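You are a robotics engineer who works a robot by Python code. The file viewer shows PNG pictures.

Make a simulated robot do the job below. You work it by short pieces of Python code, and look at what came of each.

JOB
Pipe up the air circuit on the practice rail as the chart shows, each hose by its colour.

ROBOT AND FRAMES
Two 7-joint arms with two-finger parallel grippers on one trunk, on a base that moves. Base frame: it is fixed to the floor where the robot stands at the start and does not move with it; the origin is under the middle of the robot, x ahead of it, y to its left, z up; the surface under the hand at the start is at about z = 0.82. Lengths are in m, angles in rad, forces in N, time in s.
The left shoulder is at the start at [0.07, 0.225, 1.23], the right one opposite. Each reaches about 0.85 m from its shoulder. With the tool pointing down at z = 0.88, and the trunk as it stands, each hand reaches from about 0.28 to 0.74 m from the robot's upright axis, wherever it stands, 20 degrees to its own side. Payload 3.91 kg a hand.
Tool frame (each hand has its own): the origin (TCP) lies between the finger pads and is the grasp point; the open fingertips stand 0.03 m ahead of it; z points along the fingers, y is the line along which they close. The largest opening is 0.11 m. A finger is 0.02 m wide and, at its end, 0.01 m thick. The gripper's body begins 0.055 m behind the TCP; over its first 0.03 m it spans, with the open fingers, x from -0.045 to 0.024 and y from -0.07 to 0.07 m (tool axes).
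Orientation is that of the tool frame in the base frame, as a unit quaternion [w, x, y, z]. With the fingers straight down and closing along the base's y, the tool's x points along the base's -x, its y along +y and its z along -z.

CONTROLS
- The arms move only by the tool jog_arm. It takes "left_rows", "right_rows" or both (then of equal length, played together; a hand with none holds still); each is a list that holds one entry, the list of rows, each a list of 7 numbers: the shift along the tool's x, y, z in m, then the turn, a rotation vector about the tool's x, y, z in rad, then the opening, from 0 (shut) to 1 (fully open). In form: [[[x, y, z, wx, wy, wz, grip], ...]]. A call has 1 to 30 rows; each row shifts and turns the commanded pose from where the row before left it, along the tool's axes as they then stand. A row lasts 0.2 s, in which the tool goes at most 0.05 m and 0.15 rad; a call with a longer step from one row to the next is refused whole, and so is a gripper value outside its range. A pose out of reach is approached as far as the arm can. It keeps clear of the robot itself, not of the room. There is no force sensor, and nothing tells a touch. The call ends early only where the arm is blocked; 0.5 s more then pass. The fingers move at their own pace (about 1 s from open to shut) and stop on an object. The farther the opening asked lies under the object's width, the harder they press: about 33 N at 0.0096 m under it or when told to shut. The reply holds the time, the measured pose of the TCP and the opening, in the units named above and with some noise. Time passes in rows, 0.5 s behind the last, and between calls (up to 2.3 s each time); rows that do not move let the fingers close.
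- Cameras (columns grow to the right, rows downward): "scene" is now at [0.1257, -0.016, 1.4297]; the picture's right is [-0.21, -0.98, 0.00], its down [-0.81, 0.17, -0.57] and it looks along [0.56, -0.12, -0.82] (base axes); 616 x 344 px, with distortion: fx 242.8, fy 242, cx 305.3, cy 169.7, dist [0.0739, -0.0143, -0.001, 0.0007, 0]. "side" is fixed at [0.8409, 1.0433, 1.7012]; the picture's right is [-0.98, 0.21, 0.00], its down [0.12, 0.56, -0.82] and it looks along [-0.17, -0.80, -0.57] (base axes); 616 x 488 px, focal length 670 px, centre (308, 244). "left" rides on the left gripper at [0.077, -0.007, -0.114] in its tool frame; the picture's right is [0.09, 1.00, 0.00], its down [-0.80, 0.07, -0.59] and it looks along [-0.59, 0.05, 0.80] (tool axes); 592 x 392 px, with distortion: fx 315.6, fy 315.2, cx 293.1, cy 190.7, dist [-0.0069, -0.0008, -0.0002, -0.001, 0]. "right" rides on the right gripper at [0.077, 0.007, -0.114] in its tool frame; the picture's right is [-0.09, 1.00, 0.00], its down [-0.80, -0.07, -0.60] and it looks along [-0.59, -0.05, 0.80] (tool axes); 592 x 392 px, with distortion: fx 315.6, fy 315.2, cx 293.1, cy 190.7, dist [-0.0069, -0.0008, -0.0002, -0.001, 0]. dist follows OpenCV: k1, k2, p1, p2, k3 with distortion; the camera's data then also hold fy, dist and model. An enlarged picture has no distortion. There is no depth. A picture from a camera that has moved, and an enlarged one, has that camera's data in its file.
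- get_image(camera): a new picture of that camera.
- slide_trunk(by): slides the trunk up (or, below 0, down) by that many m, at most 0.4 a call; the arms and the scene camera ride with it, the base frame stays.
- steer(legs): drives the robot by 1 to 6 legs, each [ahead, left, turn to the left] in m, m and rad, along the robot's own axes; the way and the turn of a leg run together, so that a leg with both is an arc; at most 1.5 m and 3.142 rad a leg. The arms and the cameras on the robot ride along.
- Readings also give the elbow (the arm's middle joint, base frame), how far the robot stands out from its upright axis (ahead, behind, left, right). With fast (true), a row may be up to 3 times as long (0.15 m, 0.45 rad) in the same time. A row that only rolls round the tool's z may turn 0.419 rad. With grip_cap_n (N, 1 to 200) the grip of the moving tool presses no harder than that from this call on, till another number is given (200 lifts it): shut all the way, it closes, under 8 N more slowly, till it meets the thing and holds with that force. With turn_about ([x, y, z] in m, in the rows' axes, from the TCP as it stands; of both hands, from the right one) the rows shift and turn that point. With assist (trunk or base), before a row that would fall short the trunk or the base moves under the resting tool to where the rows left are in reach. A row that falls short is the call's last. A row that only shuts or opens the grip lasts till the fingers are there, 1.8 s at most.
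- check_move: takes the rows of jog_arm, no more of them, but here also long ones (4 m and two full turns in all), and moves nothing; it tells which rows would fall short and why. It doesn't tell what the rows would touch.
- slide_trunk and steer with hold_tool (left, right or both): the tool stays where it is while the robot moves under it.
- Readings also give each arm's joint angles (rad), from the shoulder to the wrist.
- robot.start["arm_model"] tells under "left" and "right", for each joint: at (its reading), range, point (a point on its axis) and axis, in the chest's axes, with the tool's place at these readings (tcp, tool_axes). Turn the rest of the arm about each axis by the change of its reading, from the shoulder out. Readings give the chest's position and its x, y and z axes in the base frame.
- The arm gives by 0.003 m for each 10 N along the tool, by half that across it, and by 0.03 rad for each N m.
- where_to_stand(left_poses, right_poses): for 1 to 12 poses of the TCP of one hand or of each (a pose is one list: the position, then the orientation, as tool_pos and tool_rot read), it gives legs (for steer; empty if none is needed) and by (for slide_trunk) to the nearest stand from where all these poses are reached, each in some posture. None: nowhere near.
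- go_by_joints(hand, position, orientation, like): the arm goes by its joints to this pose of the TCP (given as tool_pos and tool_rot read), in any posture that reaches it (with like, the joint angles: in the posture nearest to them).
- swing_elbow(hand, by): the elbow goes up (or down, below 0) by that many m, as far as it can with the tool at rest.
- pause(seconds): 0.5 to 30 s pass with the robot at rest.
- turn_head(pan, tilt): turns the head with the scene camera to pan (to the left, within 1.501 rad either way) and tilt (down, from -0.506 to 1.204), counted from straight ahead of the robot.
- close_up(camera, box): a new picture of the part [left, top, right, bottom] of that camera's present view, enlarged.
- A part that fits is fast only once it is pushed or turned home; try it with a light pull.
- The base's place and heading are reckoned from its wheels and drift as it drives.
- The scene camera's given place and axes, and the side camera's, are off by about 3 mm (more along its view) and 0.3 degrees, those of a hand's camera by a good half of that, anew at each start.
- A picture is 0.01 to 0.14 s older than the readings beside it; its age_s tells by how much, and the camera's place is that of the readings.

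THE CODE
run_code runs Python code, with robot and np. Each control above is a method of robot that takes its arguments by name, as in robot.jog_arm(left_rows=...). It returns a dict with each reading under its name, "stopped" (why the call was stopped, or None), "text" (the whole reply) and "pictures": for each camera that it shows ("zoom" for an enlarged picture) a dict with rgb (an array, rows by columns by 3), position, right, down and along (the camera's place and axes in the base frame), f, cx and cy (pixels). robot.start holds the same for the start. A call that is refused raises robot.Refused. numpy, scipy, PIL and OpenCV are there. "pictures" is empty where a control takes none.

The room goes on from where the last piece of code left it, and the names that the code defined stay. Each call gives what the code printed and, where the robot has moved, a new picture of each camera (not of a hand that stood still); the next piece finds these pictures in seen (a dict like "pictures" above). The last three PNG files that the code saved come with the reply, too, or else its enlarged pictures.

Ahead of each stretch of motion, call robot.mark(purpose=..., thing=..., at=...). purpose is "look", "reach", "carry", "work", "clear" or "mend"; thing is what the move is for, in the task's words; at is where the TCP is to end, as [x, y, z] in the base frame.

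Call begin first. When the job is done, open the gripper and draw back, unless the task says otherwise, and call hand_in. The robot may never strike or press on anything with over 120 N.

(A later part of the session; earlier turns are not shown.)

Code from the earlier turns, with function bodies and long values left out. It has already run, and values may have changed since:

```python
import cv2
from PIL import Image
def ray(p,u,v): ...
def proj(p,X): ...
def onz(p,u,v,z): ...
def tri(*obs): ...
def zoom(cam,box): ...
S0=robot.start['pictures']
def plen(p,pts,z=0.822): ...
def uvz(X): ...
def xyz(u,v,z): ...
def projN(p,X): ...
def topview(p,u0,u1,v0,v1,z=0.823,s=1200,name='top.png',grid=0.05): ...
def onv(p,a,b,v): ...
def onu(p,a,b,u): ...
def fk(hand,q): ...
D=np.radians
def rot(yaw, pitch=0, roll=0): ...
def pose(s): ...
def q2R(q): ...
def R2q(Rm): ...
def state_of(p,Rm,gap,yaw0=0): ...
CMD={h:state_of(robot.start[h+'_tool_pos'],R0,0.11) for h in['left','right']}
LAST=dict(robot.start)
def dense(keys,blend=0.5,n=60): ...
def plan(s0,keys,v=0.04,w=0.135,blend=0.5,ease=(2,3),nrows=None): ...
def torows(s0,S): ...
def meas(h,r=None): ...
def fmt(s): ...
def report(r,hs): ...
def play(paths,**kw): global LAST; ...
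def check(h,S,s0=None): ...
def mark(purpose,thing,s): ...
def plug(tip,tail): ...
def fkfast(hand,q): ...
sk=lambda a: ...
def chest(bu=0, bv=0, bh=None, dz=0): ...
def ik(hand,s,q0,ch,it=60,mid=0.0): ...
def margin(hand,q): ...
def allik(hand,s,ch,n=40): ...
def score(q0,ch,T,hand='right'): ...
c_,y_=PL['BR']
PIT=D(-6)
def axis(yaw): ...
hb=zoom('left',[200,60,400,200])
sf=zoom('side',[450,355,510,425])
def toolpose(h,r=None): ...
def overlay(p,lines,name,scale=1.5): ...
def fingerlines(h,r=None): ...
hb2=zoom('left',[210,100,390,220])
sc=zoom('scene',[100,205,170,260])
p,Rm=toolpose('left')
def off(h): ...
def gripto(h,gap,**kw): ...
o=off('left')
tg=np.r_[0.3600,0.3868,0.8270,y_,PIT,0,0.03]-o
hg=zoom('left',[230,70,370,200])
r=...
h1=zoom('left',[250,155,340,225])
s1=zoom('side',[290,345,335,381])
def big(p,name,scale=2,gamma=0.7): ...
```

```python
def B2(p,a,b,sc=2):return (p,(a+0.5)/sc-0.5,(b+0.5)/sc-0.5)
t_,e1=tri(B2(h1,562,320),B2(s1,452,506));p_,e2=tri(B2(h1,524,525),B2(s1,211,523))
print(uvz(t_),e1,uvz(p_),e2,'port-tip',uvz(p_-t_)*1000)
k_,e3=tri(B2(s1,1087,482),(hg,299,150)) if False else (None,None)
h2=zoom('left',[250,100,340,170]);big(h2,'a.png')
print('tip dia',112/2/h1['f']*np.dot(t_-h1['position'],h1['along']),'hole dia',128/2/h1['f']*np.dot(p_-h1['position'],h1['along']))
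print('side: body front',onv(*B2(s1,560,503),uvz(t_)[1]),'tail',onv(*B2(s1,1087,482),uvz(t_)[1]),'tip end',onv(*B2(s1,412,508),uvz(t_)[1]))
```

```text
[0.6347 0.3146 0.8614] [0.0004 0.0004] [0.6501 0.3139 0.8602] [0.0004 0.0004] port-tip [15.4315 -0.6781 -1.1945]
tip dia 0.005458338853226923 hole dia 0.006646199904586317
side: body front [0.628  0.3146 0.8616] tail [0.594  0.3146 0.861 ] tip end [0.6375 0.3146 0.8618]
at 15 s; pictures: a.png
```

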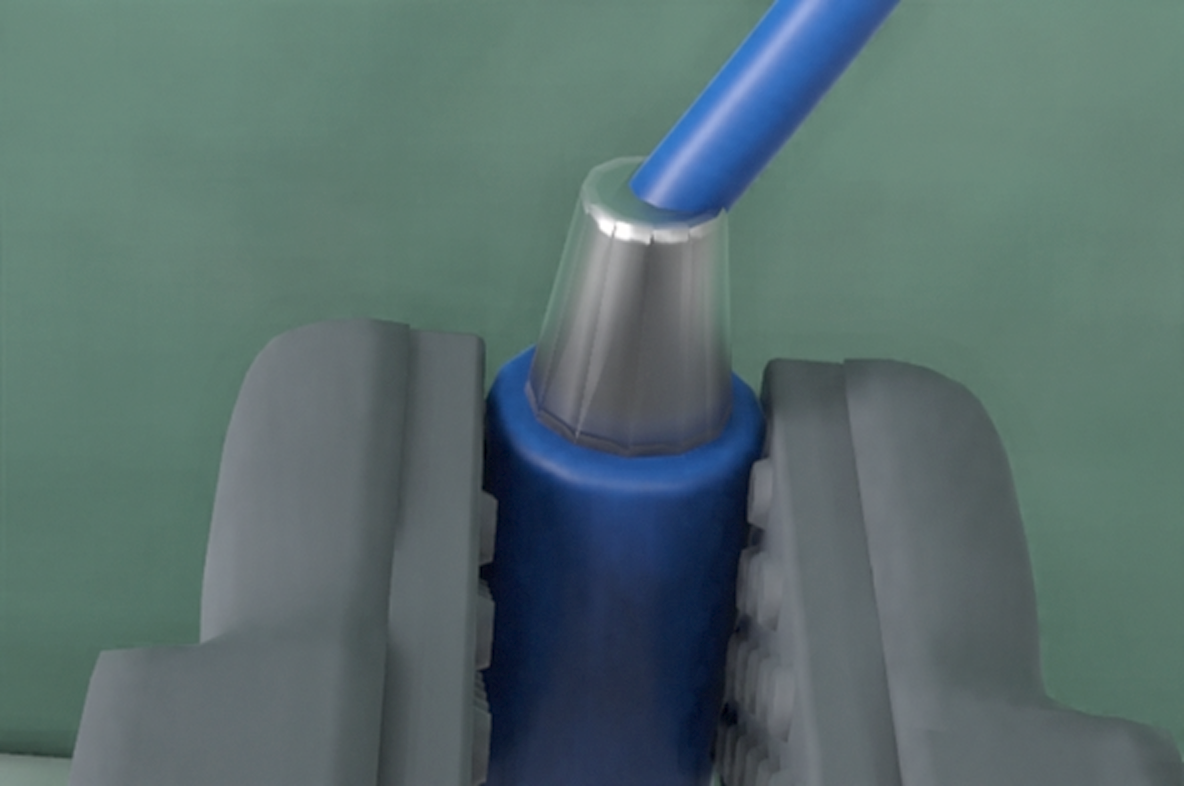

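```python
s=CMD['left'].copy()
mark('work','blue hose into SUPPLY OUT',s+np.r_[0.024,-0.0007,-0.0012,0,0,0,0])
S=np.array([s+np.r_[a,-0.0007*b,-0.0012*b,0,0,0,0] for a,b in[(0.003,.6),(0.007,1),(0.011,1),(0.014,1),(0.0165,1)]])
r=play({'left':S})
h1=zoom('left',[250,140,340,210]);s1=zoom('side',[290,345,335,381]);big(h1,'a.png');big(s1,'b.png')
```

```text
left cmd [u 0.6315 v 0.3118 z 0.8594 yaw 0.0 pitch -6.0 roll 0.0 gap 0.0000] 
   meas [u 0.6297 v 0.3130 z 0.8607 yaw 0.0 pitch -6.0 roll -0.1 gap 0.0110] q [1.508, 0.325, -1.81, 0.703, -1.25, 0.129, 1.852] elbow [0.3167 0.3487 1.2086]
t 16.2 stopped None chest [0.0052, -0.0001, 1.2306]
at 16 s; pictures: scene, left, side, a.png, b.png
```

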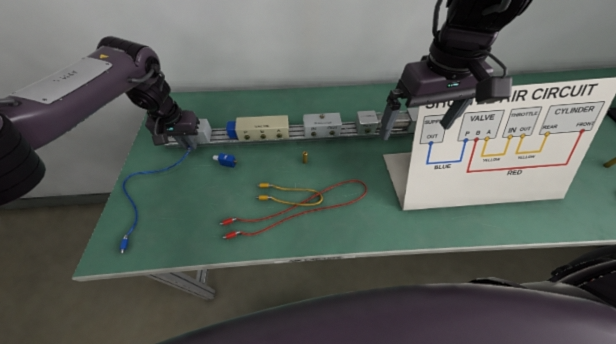

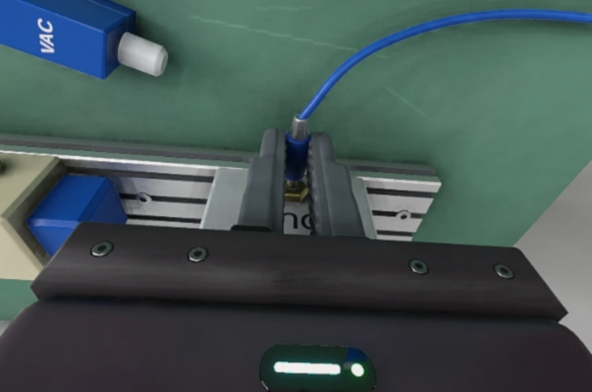

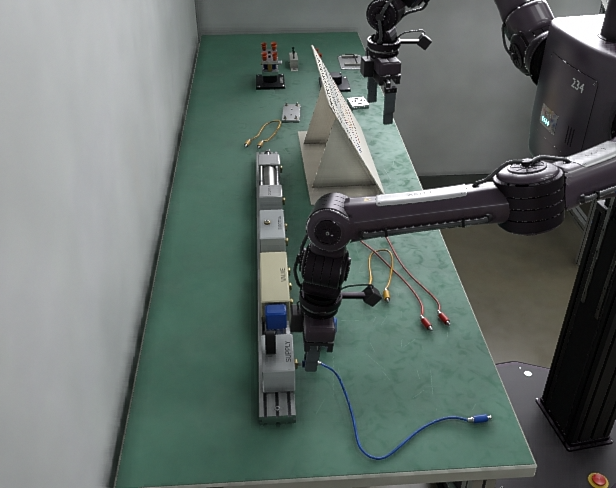

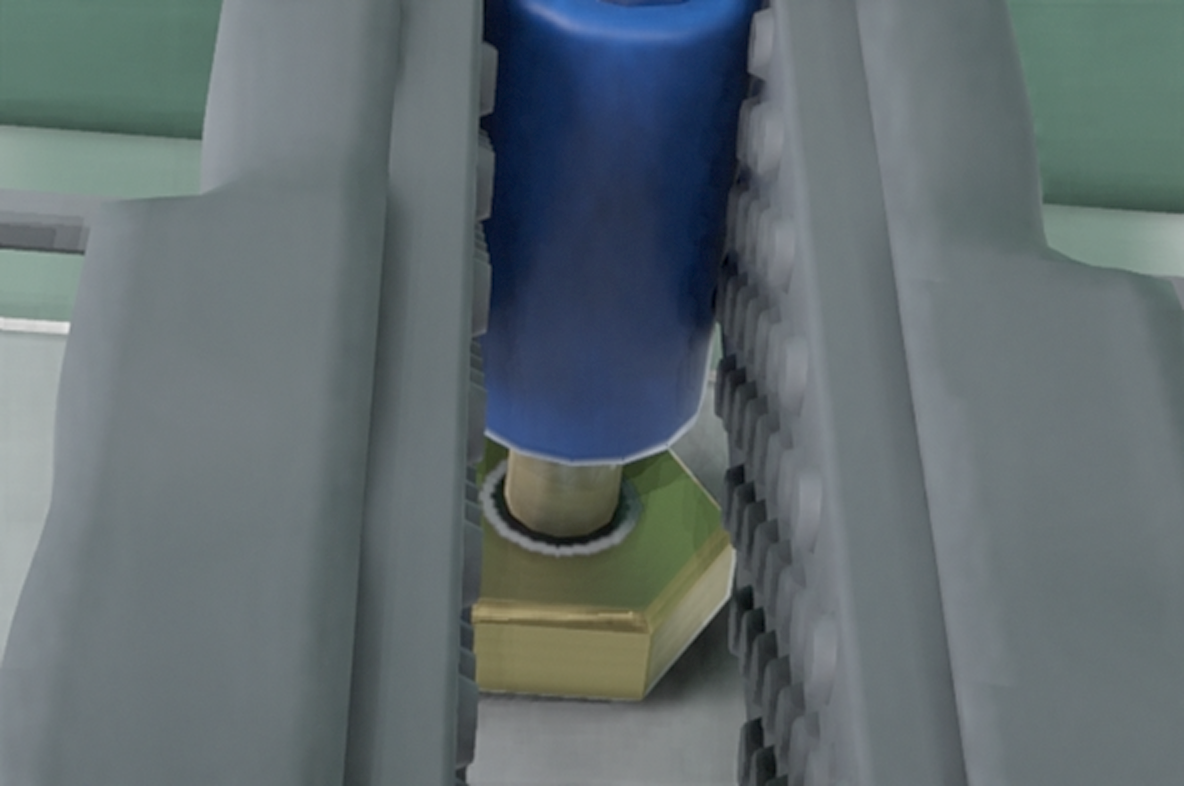

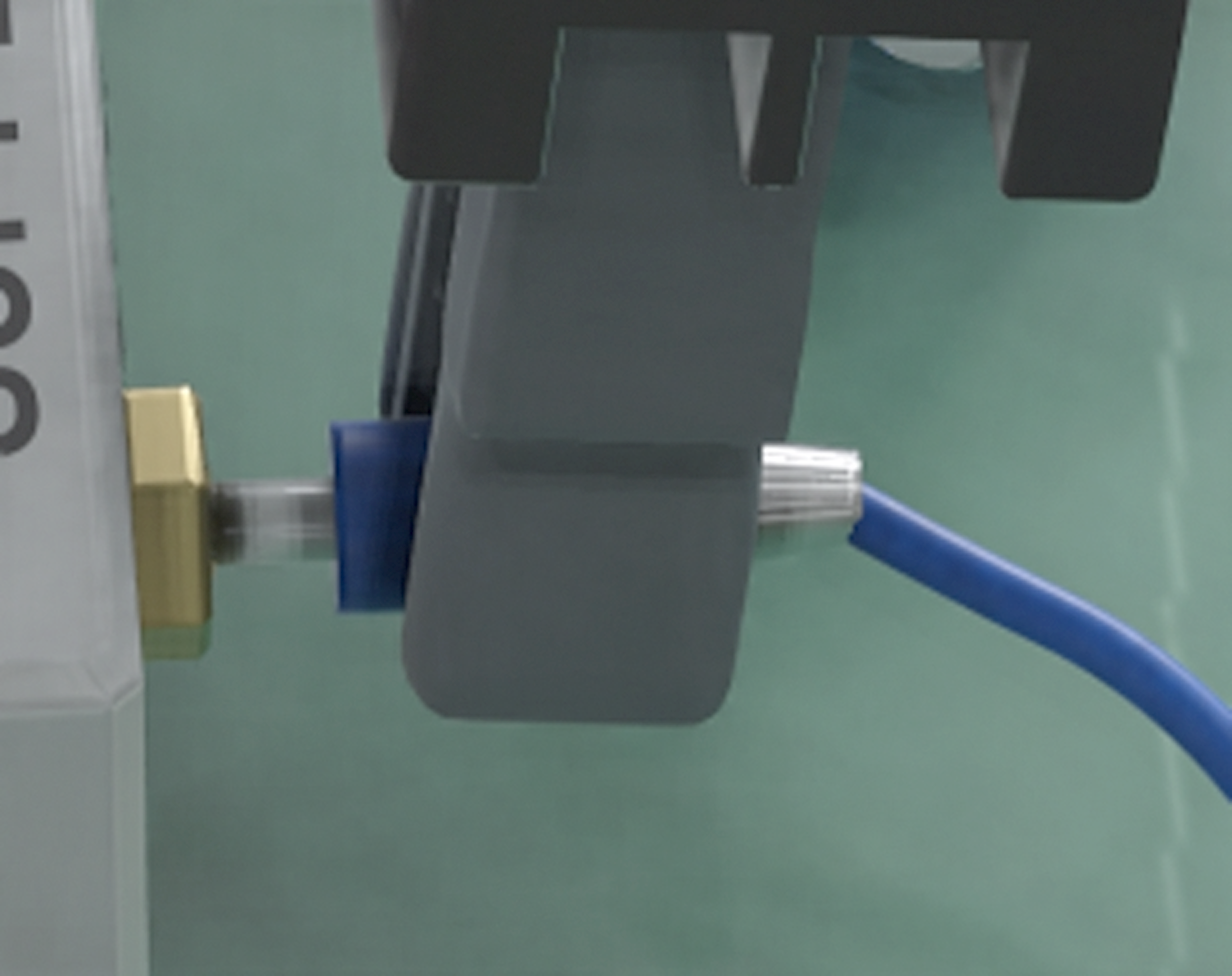

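```python
s=CMD['left'].copy()
S=np.array([s+np.r_[a,0,0,0,0,0,0] for a in[0.0025,0.005,0.0075,0.0095]])
r=play({'left':S})
h1=zoom('left',[250,140,340,210]);s1=zoom('side',[290,345,335,381]);big(h1,'a.png');big(s1,'b.png')
```

```text
left cmd [u 0.6410 v 0.3118 z 0.8594 yaw 0.0 pitch -6.0 roll 0.0 gap 0.0000] 
   meas [u 0.6348 v 0.3120 z 0.8623 yaw 0.0 pitch -5.6 roll -0.1 gap 0.0110] q [1.499, 0.244, -1.843, 0.555, -1.257, 0.187, 1.798] elbow [0.3239 0.3261 1.2045]
t 17.2 stopped None chest [0.0022, -0.0018, 1.2308]
at 17 s; pictures: scene, left, side, a.png, b.png
```

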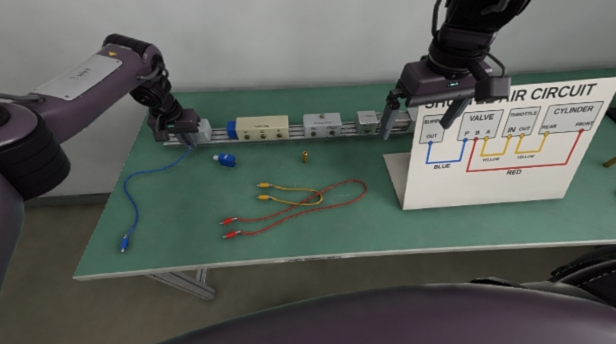

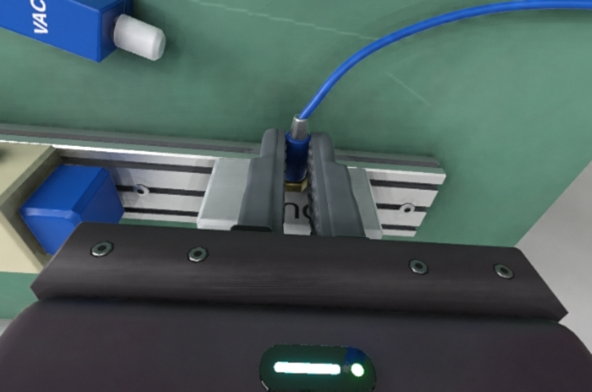

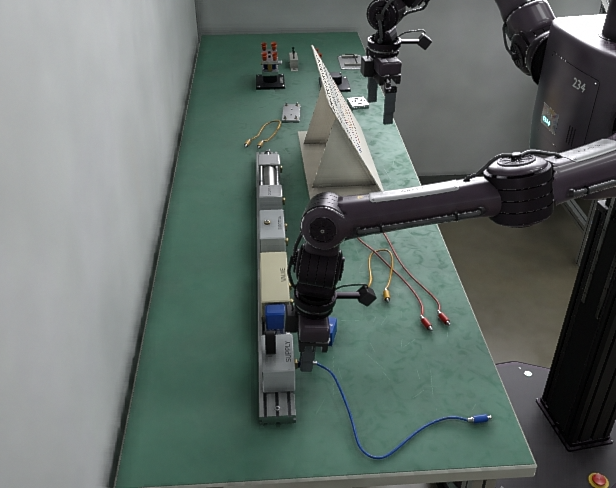

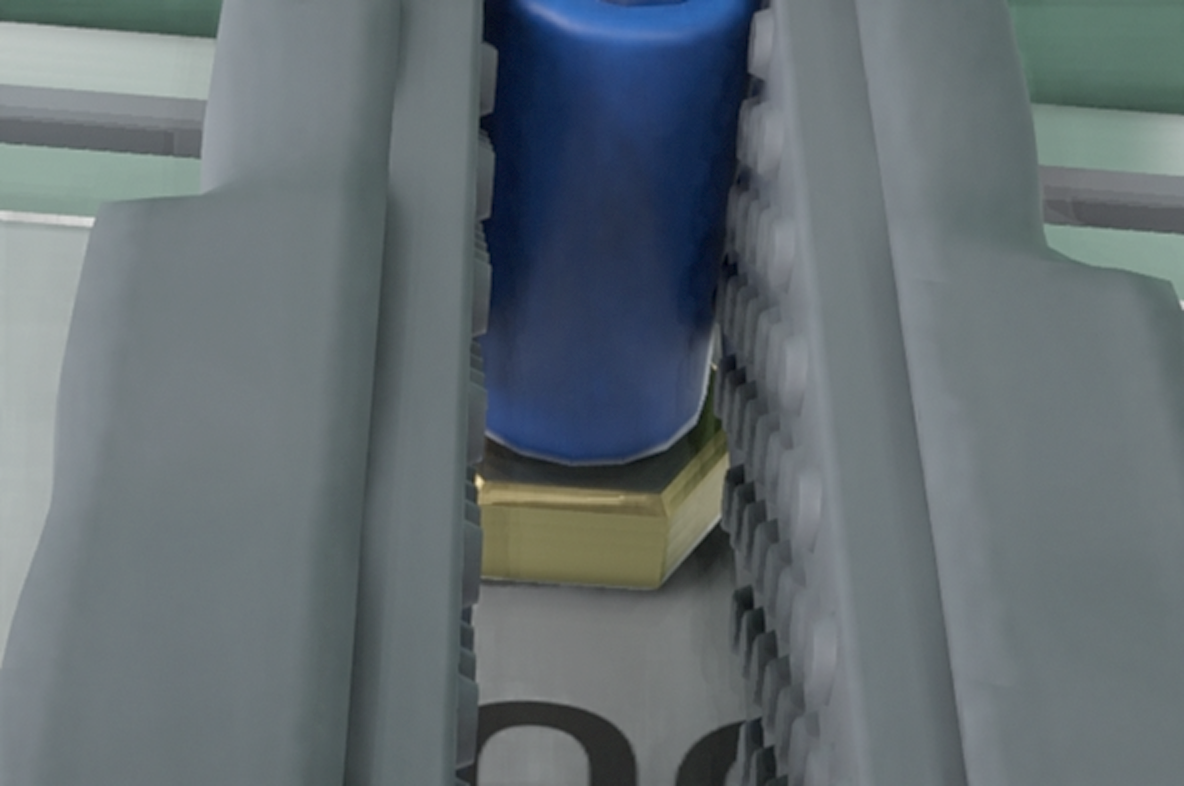

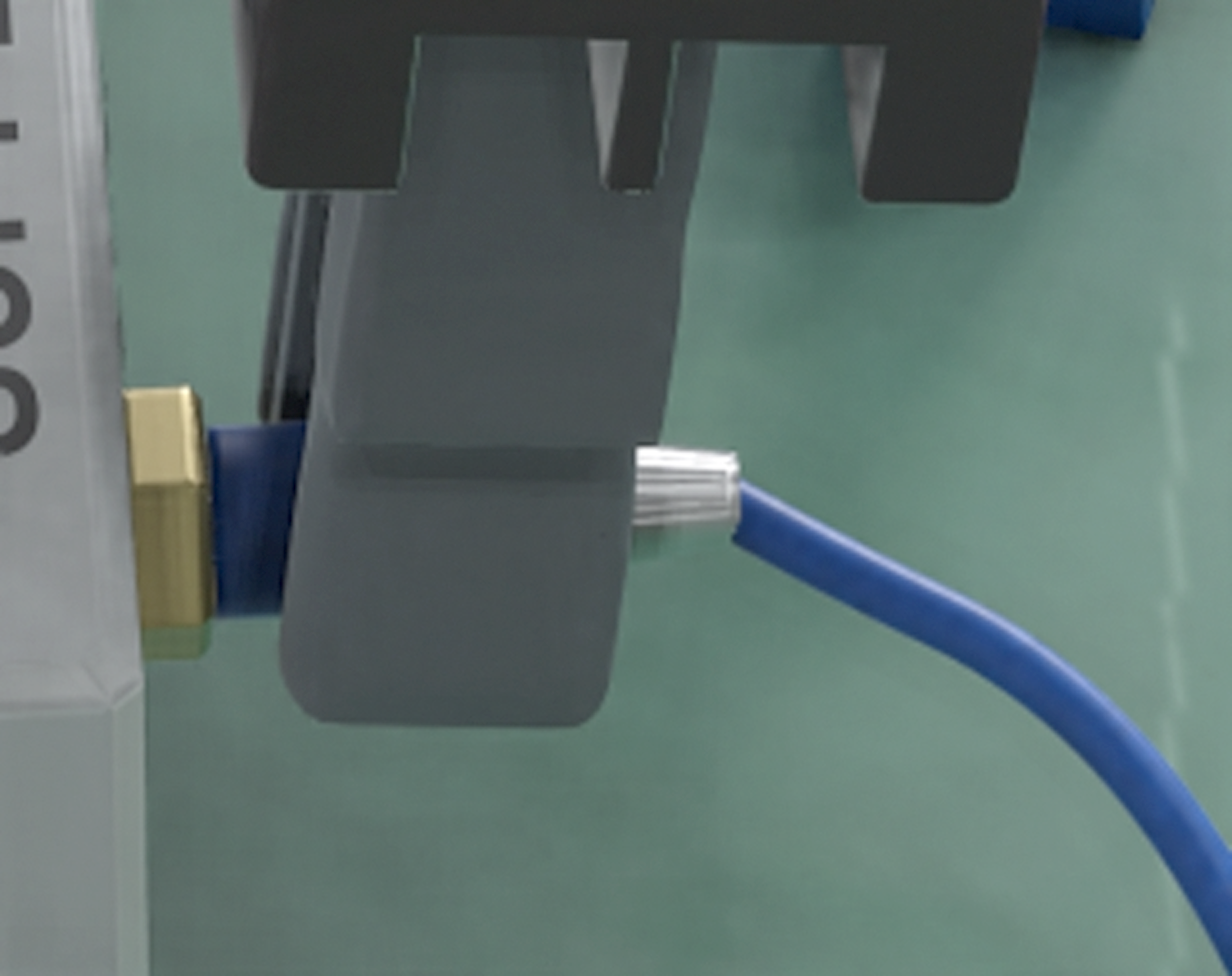

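```python
s=CMD['left'].copy()
S=np.array([s+np.r_[a,0,0,0,0,0,0] for a in[-0.003,-0.0058]])
r=play({'left':S})
s1=zoom('side',[290,345,335,381]);big(s1,'b.png')
```

```text
left cmd [u 0.6352 v 0.3118 z 0.8594 yaw 0.0 pitch -6.0 roll 0.0 gap 0.0000] 
   meas [u 0.6348 v 0.3119 z 0.8620 yaw 0.0 pitch -6.3 roll -0.0 gap 0.0110] q [1.504, 0.297, -1.815, 0.649, -1.244, 0.141, 1.831] elbow [0.321  0.3426 1.2035]
t 17.9 stopped None chest [0.005, -0.0001, 1.231]
at 18 s; pictures: scene, side, b.png
```

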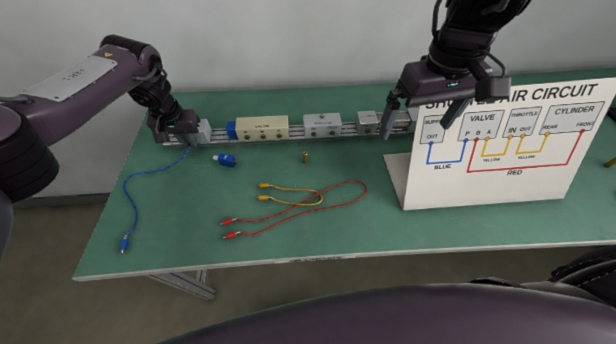

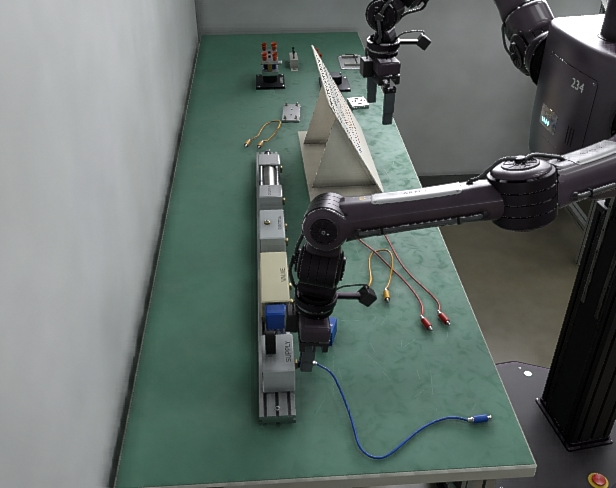

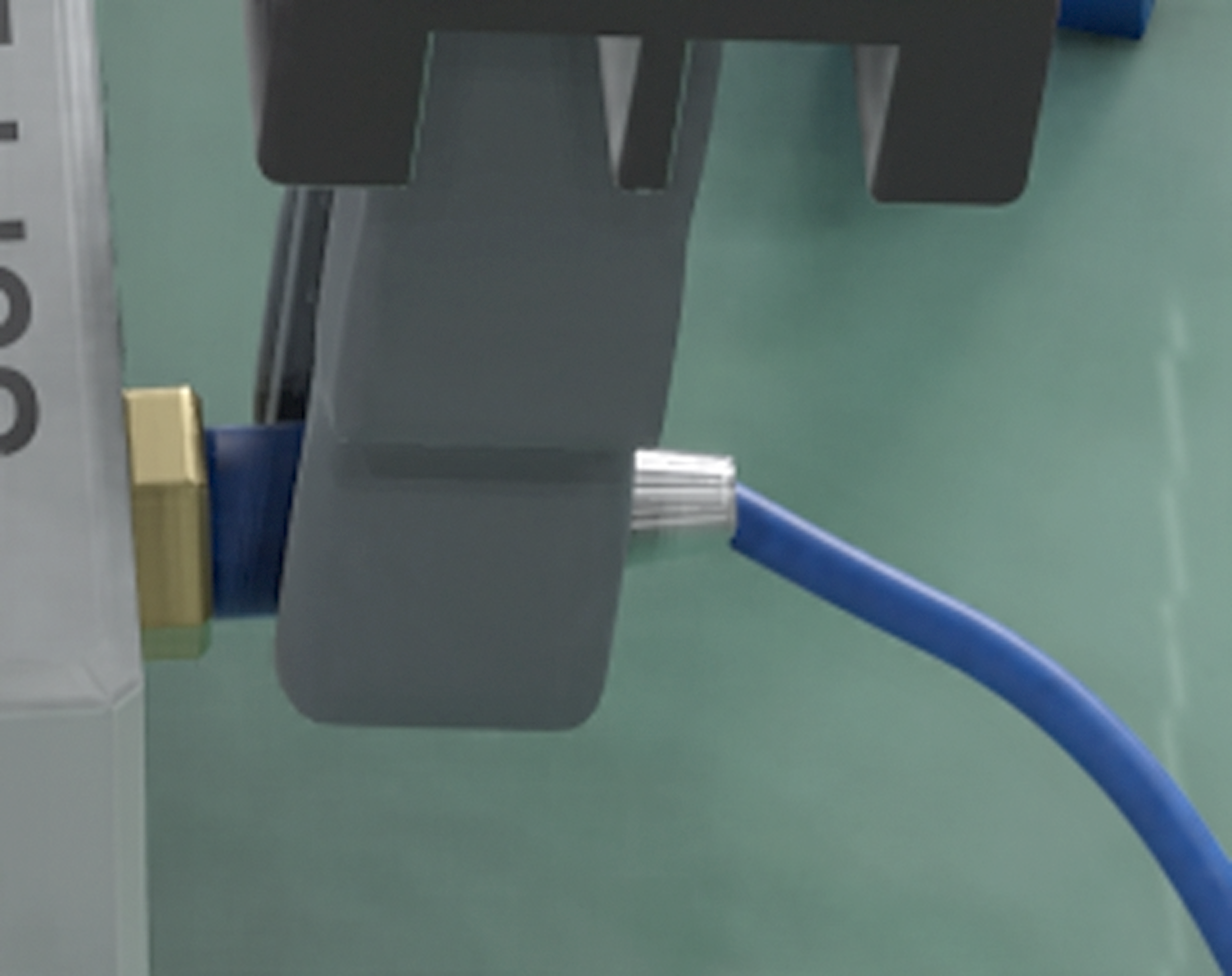

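```python
s=CMD['left'].copy()
r=play({'left':np.array([s+np.r_[-0.0017,0,0,0,0,0,0]])})
s1=zoom('side',[290,345,335,381]);big(s1,'b.png')
b3=zoom('side',[455,400,505,440]);b4=zoom('scene',[105,228,145,258])
big(b3,'c.png',1,1);big(b4,'d.png',1,1)
```

```text
left cmd [u 0.6335 v 0.3118 z 0.8594 yaw 0.0 pitch -6.0 roll 0.0 gap 0.0000] 
   meas [u 0.6347 v 0.3120 z 0.8620 yaw -0.0 pitch -6.8 roll -0.1 gap 0.0110] q [1.506, 0.318, -1.806, 0.686, -1.239, 0.126, 1.843] elbow [0.3192 0.348  1.2077]
t 18.3 stopped None chest [0.0067, -0.0006, 1.2315]
at 18 s; pictures: scene, side, b.png, c.png, d.png
```

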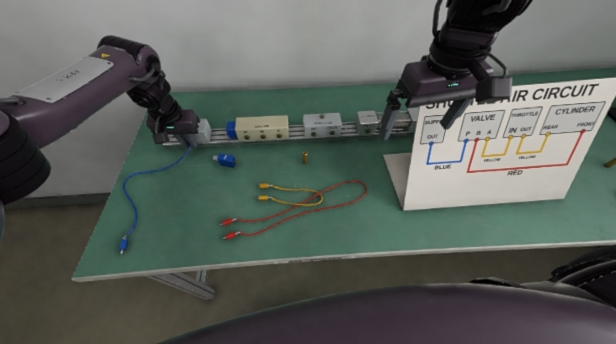

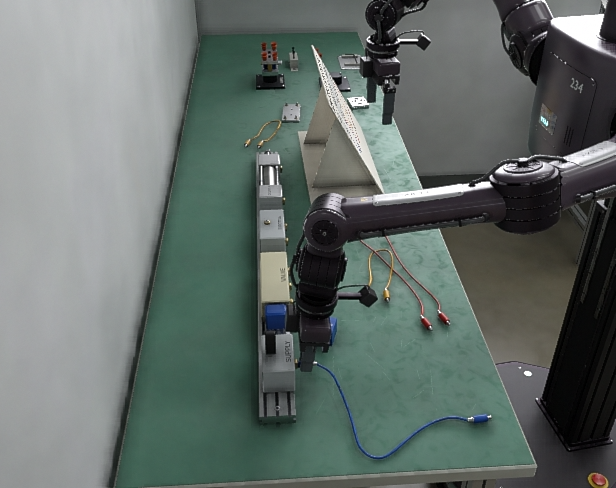

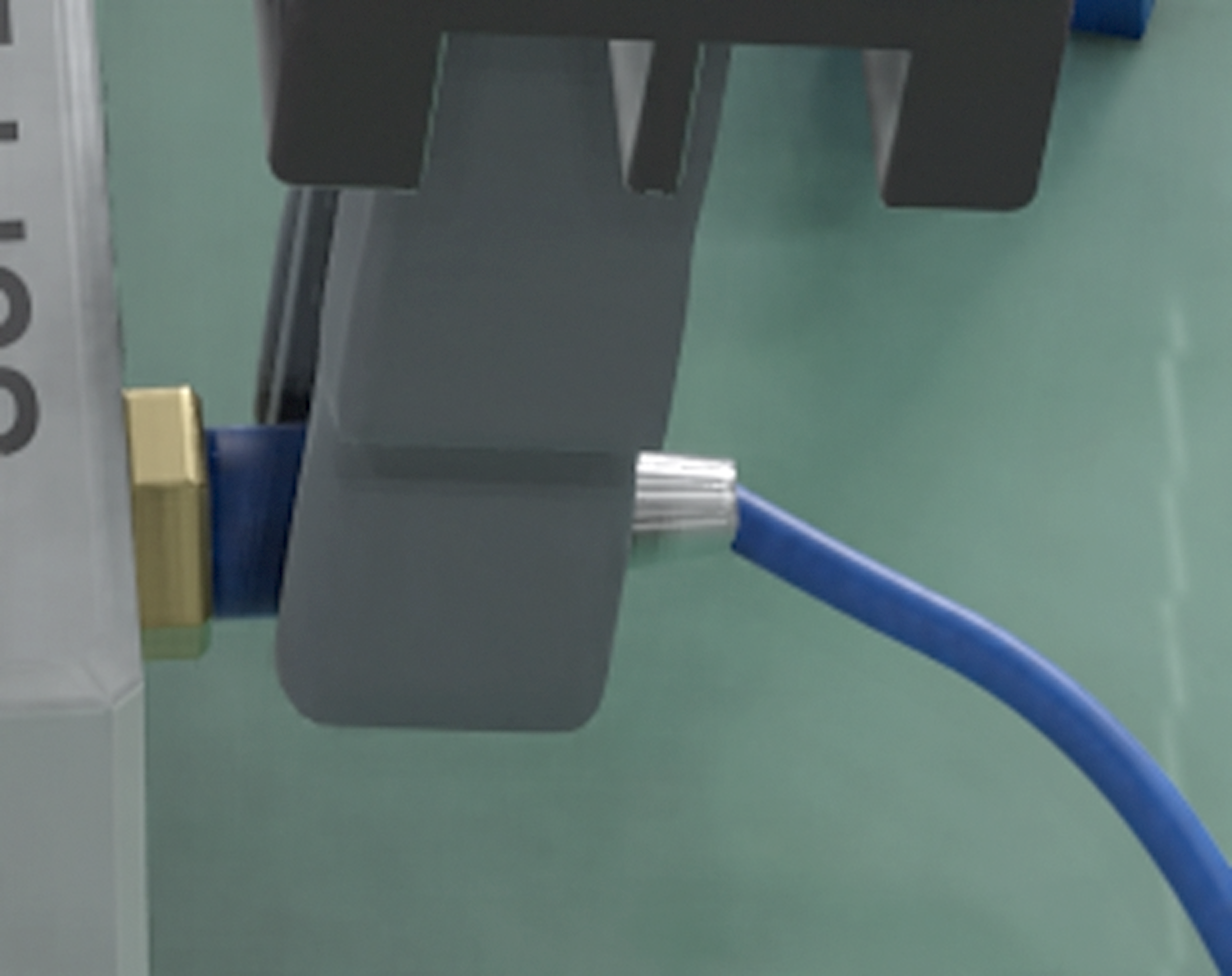

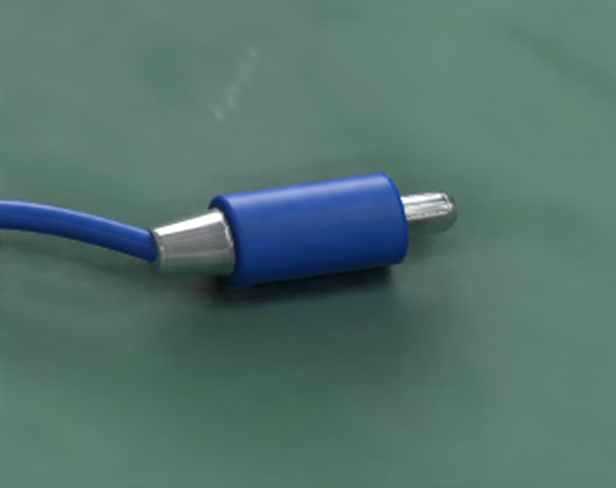

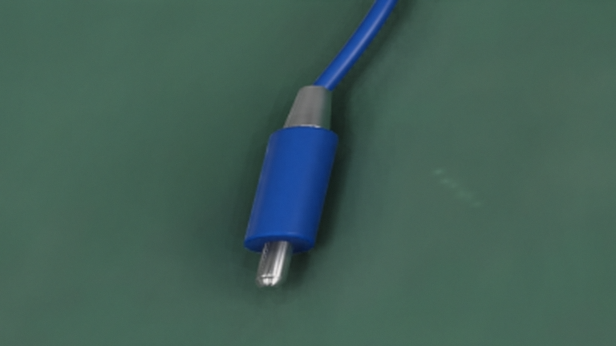

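```python
a,e=tri((b3,457,209),(b4,269,284));b,e2=tri((b3,153,251),(b4,314,91));print(e,e2)
c_,y_=plug(a,b);y_=y_ if y_<0 else y_-2*np.pi;print(c_,np.degrees(y_))
PIT=D(-8)
s=CMD['left'].copy()
mark('clear','blue hose, first plug',s+np.r_[-0.02,0,0.05,0,0,0,0])
s1_=s+np.r_[0.002,0,0,0,0,0,0]
s2_=s1_.copy();s2_[6]=0.03
r=play({'left':np.array([s1_,s2_])})
g=c_-0.002*axis(y_)-np.array([-0.0025,0.001,0]);tg=np.r_[g[0],g[1],0.8265,y_,PIT,0,0.03]
s=CMD['left'].copy()
keys=[s+np.r_[-0.008,0,0.06,0,0,0,0],np.r_[0.47,0.38,0.94,D(-90),PIT,0,0.03],np.r_[g[0],g[1],0.885,y_,PIT,0,0.03],tg]
S=plan(s,keys,v=0.035,w=0.145,ease=(2,4))
mark('reach','blue hose, second plug',tg)
r=play({'left':S})
r=gripto('left',0)
if 0.009<r['left_finger_gap']<0.015:
    s=CMD['left'].copy()
    end=np.r_[0.617,0.1470,0.8598,0,PIT,0,0]
    keys=[s+np.r_[0.0,-0.008,0.045,D(8),0,0,0],np.r_[0.39,0.27,0.89,D(-90),PIT,0,0],np.r_[0.50,0.147,0.885,D(-20),PIT,0,0],np.r_[0.58,0.147,0.862,0,PIT,0,0],end]
    S=plan(s,keys,v=0.03,w=0.14)
    mark('carry','blue hose to valve P',end+np.r_[0.02,0,0,0,0,0,0])
    r=play({'left':S})
    h1=zoom('left',[250,155,340,225])
    q=proj(S0['side'],xyz(0.63,0.147,0.86));s1=zoom('side',[q[0]-22,q[1]-18,q[0]+23,q[1]+18]);big(h1,'a.png');big(s1,'b.png')
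```

```text
[0.0011 0.0011] [0.0005 0.0005]
[0.3548 0.4255 0.8258] -174.31059597628314
left cmd [u 0.6355 v 0.3118 z 0.8594 yaw 0.0 pitch -6.0 roll 0.0 gap 0.0300] 
   meas [u 0.6334 v 0.3146 z 0.8602 yaw -0.1 pitch -6.3 roll 0.1 gap 0.0299] q [1.503, 0.302, -1.813, 0.658, -1.246, 0.138, 1.831] elbow [0.3171 0.3445 1.2063]
t 19.6 stopped None chest [0.006, -0.0001, 1.2308]
left cmd [u 0.3592 v 0.4247 z 0.8265 yaw -174.3 pitch -8.0 roll 0.0 gap 0.0300] 
   meas [u 0.3565 v 0.4250 z 0.8273 yaw -174.1 pitch -8.1 roll 0.0 gap 0.0299] q [1.775, 1.089, -2.244, 1.7, -1.189, 0.106, -1.026] elbow [0.1551 0.509  1.2535]
t 25.9 stopped None chest [0.004, 0.0005, 1.2337]
left cmd [u 0.3592 v 0.4247 z 0.8265 yaw -174.3 pitch -8.0 roll 0.0 gap 0.0000] 
   meas [u 0.3567 v 0.4249 z 0.8276 yaw -174.1 pitch -8.3 roll 0.1 gap 0.0111] q [1.773, 1.087, -2.243, 1.7, -1.19, 0.108, -1.025] elbow [0.1572 0.5065 1.2526]
t 26.6 stopped None chest [0.004, 0.0005, 1.2337]
left cmd [u 0.6170 v 0.1470 z 0.8598 yaw 0.0 pitch -8.0 roll 0.0 gap 0.0000] 
   meas [u 0.6168 v 0.1465 z 0.8617 yaw -0.4 pitch -8.1 roll -0.1 gap 0.0109] q [1.536, 0.133, -1.819, 0.909, -1.234, 0.038, 2.232] elbow [0.3314 0.2938 1.2095]
t 32.4 stopped None chest [0.0049, -0.0006, 1.2252]
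at 32 s; pictures: scene, left, side, a.png, b.png
```

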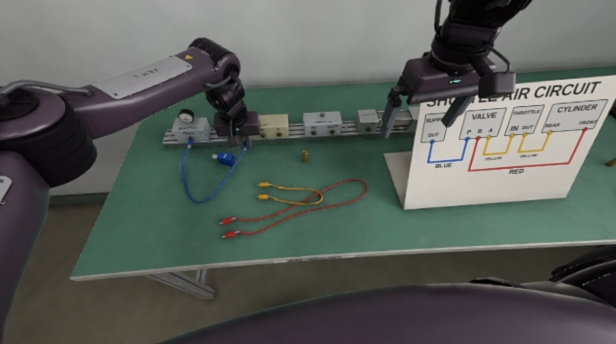

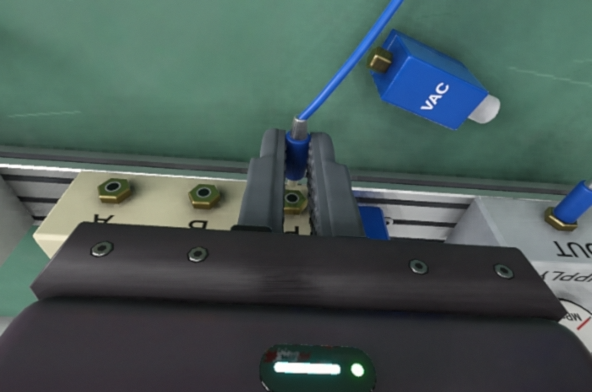

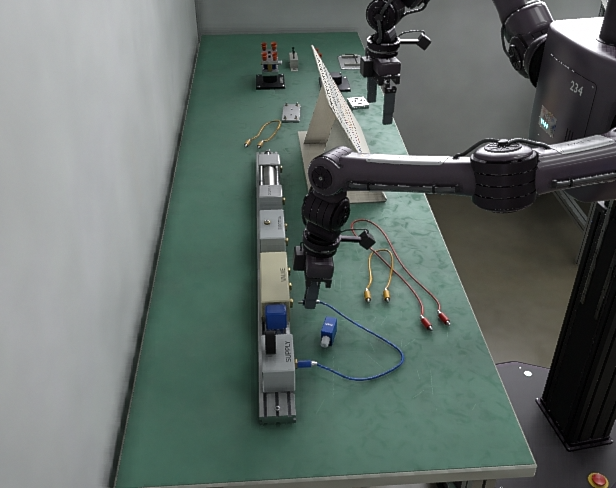

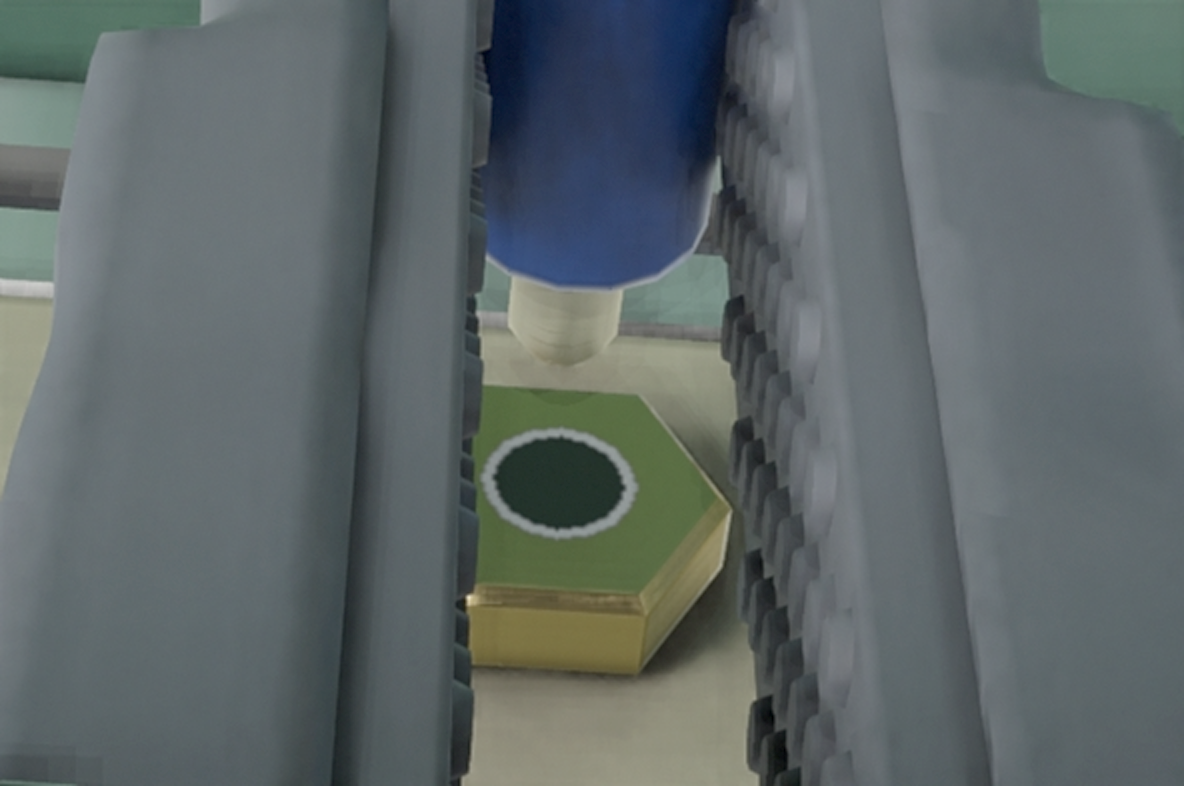

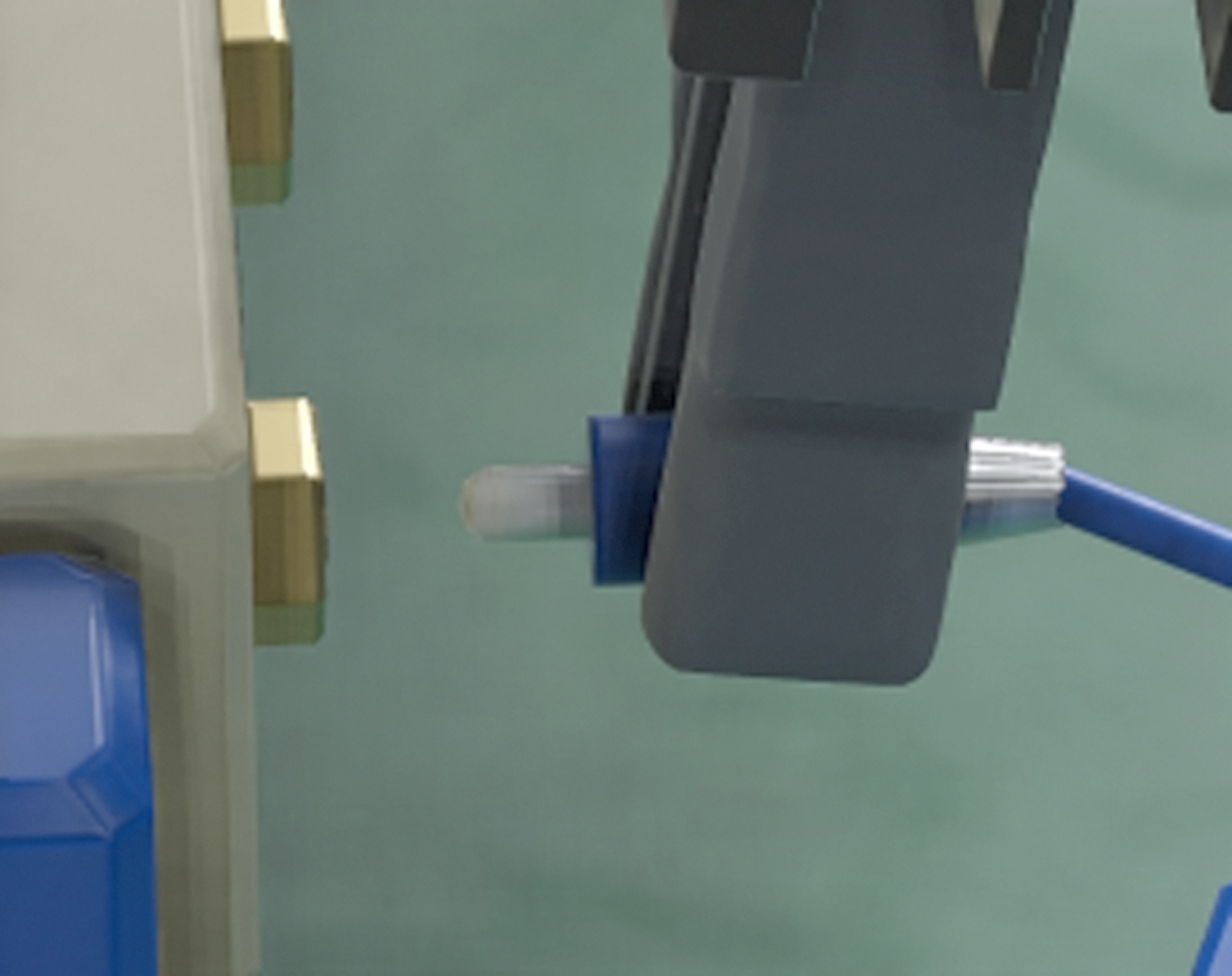

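```python
t_,e1=tri(B2(h1,564,313),B2(s1,496,503));p_,e2=tri(B2(h1,560,484),B2(s1,326,521))
d=uvz(p_-t_);print(uvz(t_),e1,uvz(p_),e2,'port-tip',d*1000)
def insert(h,d,thing,over=0.0035,pull=0.003):
    # d: port face minus centre of the tip's rounded end; the body meets the nut 6.7 mm later
    s=CMD[h].copy();L=d[0]+0.0067;free=d[0]-0.003
    mark('work',thing,s+np.r_[L,d[1],d[2],0,0,0,0])
    us=[free*0.3,free*0.7,free];bs=[0.6,1,1]
    n=int(np.ceil((L+over-free)/0.003));us+=list(np.linspace(free,L+over,n+1)[1:]);bs+=[1]*n
    r=play({h:np.array([s+np.r_[a,d[1]*b,d[2]*b,0,0,0,0] for a,b in zip(us,bs)])})
    return s+np.r_[L,d[1],d[2],0,0,0,0]
def tug(h,seat,pull=0.003):
    return play({h:np.array([seat,seat-np.r_[pull,0,0,0,0,0,0]])})
def sidebox(v,w=22):
    q=proj(S0['side'],xyz(0.63,v,0.86));return [q[0]-w,q[1]-w*0.8,q[0]+w,q[1]+w*0.8]
if np.abs(d[1:]).max()<0.003:
    seat=insert('left',d,'blue hose into valve P')
    s1=zoom('side',sidebox(0.147));big(s1,'a.png',1)
    tug('left',seat)
    s2=zoom('side',sidebox(0.147));big(s2,'b.png',1)
```

```text
[0.638  0.1496 0.8621] [0.0001 0.0001] [0.6502 0.1503 0.8618] [0.0001 0.0001] port-tip [12.2174  0.7641 -0.3052]
left cmd [u 0.6394 v 0.1478 z 0.8595 yaw 0.0 pitch -8.0 roll 0.0 gap 0.0000] 
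   meas [u 0.6343 v 0.1461 z 0.8623 yaw 0.1 pitch -7.4 roll 0.0 gap 0.0109] q [1.524, 0.024, -1.852, 0.691, -1.241, 0.115, 2.147] elbow [0.339  0.2591 1.2067]
t 34.5 stopped None chest [0.0038, -0.0018, 1.2237]
left cmd [u 0.6329 v 0.1478 z 0.8595 yaw 0.0 pitch -8.0 roll 0.0 gap 0.0000] 
   meas [u 0.6345 v 0.1461 z 0.8620 yaw 0.1 pitch -8.1 roll -0.0 gap 0.0109] q [1.529, 0.065, -1.834, 0.766, -1.232, 0.079, 2.176] elbow [0.3418 0.2732 1.207 ]
t 35.3 stopped None chest [0.0063, -0.0018, 1.2246]
at 35 s; pictures: scene, left, side, a.png, b.png
```

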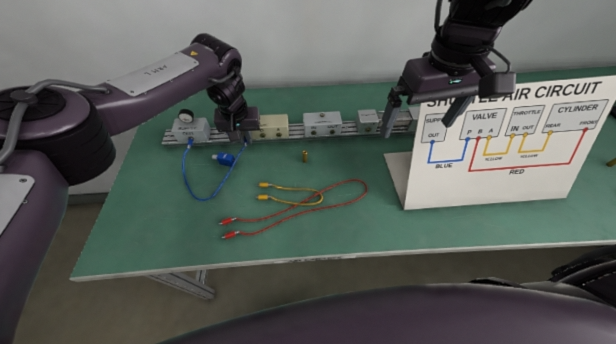

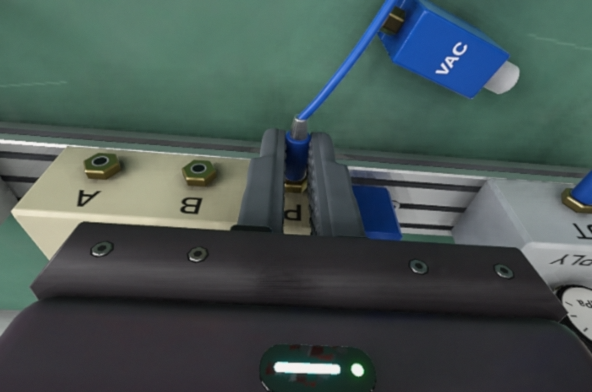

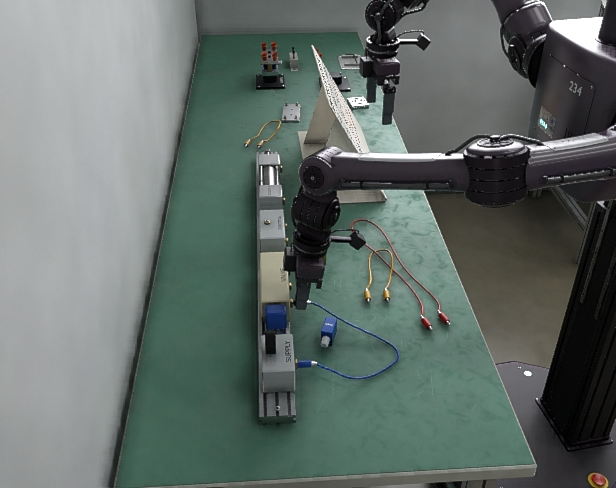

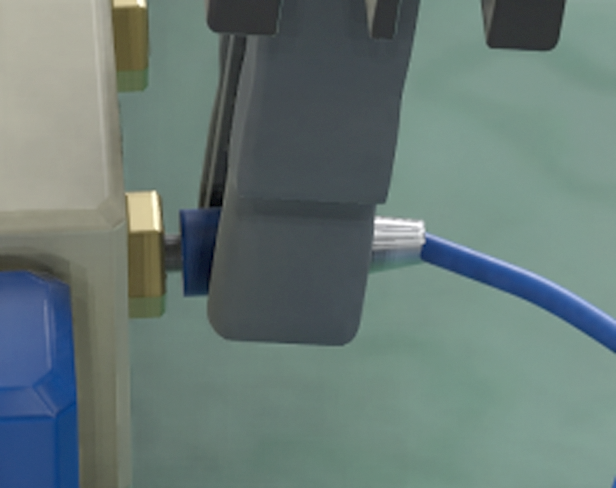

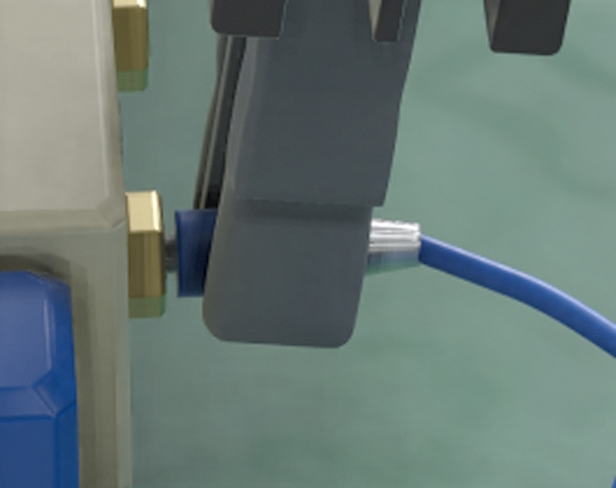

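```python
mark('work','blue hose into valve P',seat)
r=play({'left':np.array([seat+np.r_[a,0,0,0,0,0,0] for a in[0.001,0.004,0.006,0.006]])})
s1=zoom('side',sidebox(0.147));big(s1,'a.png',1)
```

```text
left cmd [u 0.6419 v 0.1478 z 0.8595 yaw 0.0 pitch -8.0 roll 0.0 gap 0.0000] 
   meas [u 0.6373 v 0.1467 z 0.8603 yaw 0.0 pitch -7.1 roll 0.0 gap 0.0109] q [1.52, 0.003, -1.855, 0.651, -1.248, 0.127, 2.128] elbow [0.337  0.2543 1.2055]
t 36.1 stopped None chest [0.0037, -0.0019, 1.2248]
at 36 s; pictures: scene, side, a.png
```

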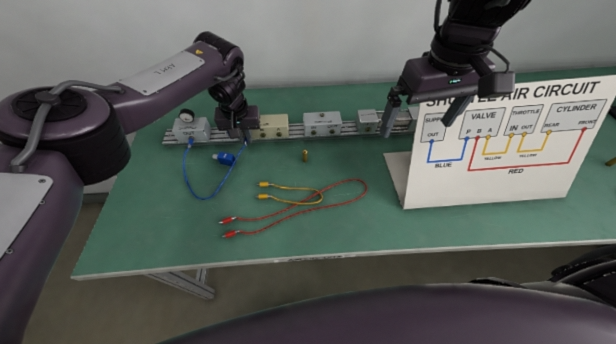

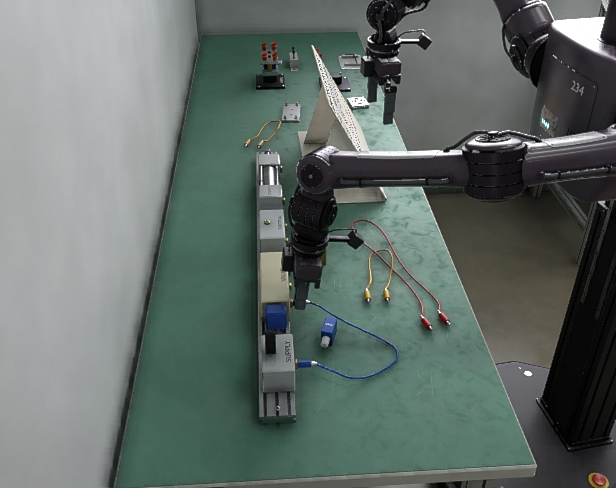

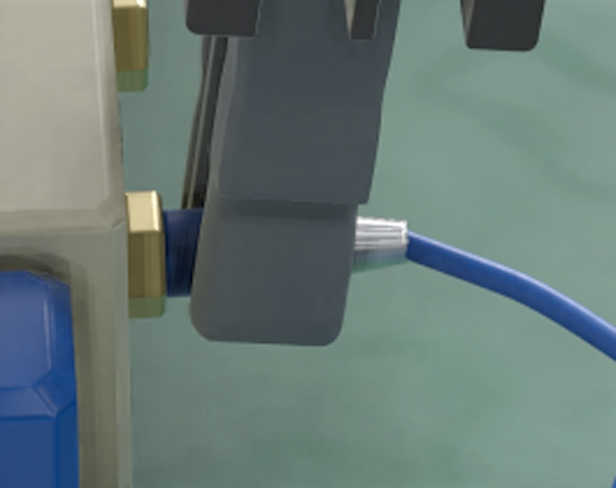

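```python
tug('left',seat,0.0035)
s2=zoom('side',sidebox(0.147));big(s2,'b.png',1)
```

```text
left cmd [u 0.6324 v 0.1478 z 0.8595 yaw 0.0 pitch -8.0 roll 0.0 gap 0.0000] 
   meas [u 0.6373 v 0.1475 z 0.8608 yaw 0.3 pitch -8.4 roll -0.0 gap 0.0109] q [1.525, 0.068, -1.826, 0.768, -1.23, 0.068, 2.175] elbow [0.3363 0.2734 1.2074]
t 36.9 stopped None chest [0.0071, -0.0007, 1.2243]
at 37 s; pictures: scene, side, b.png
```

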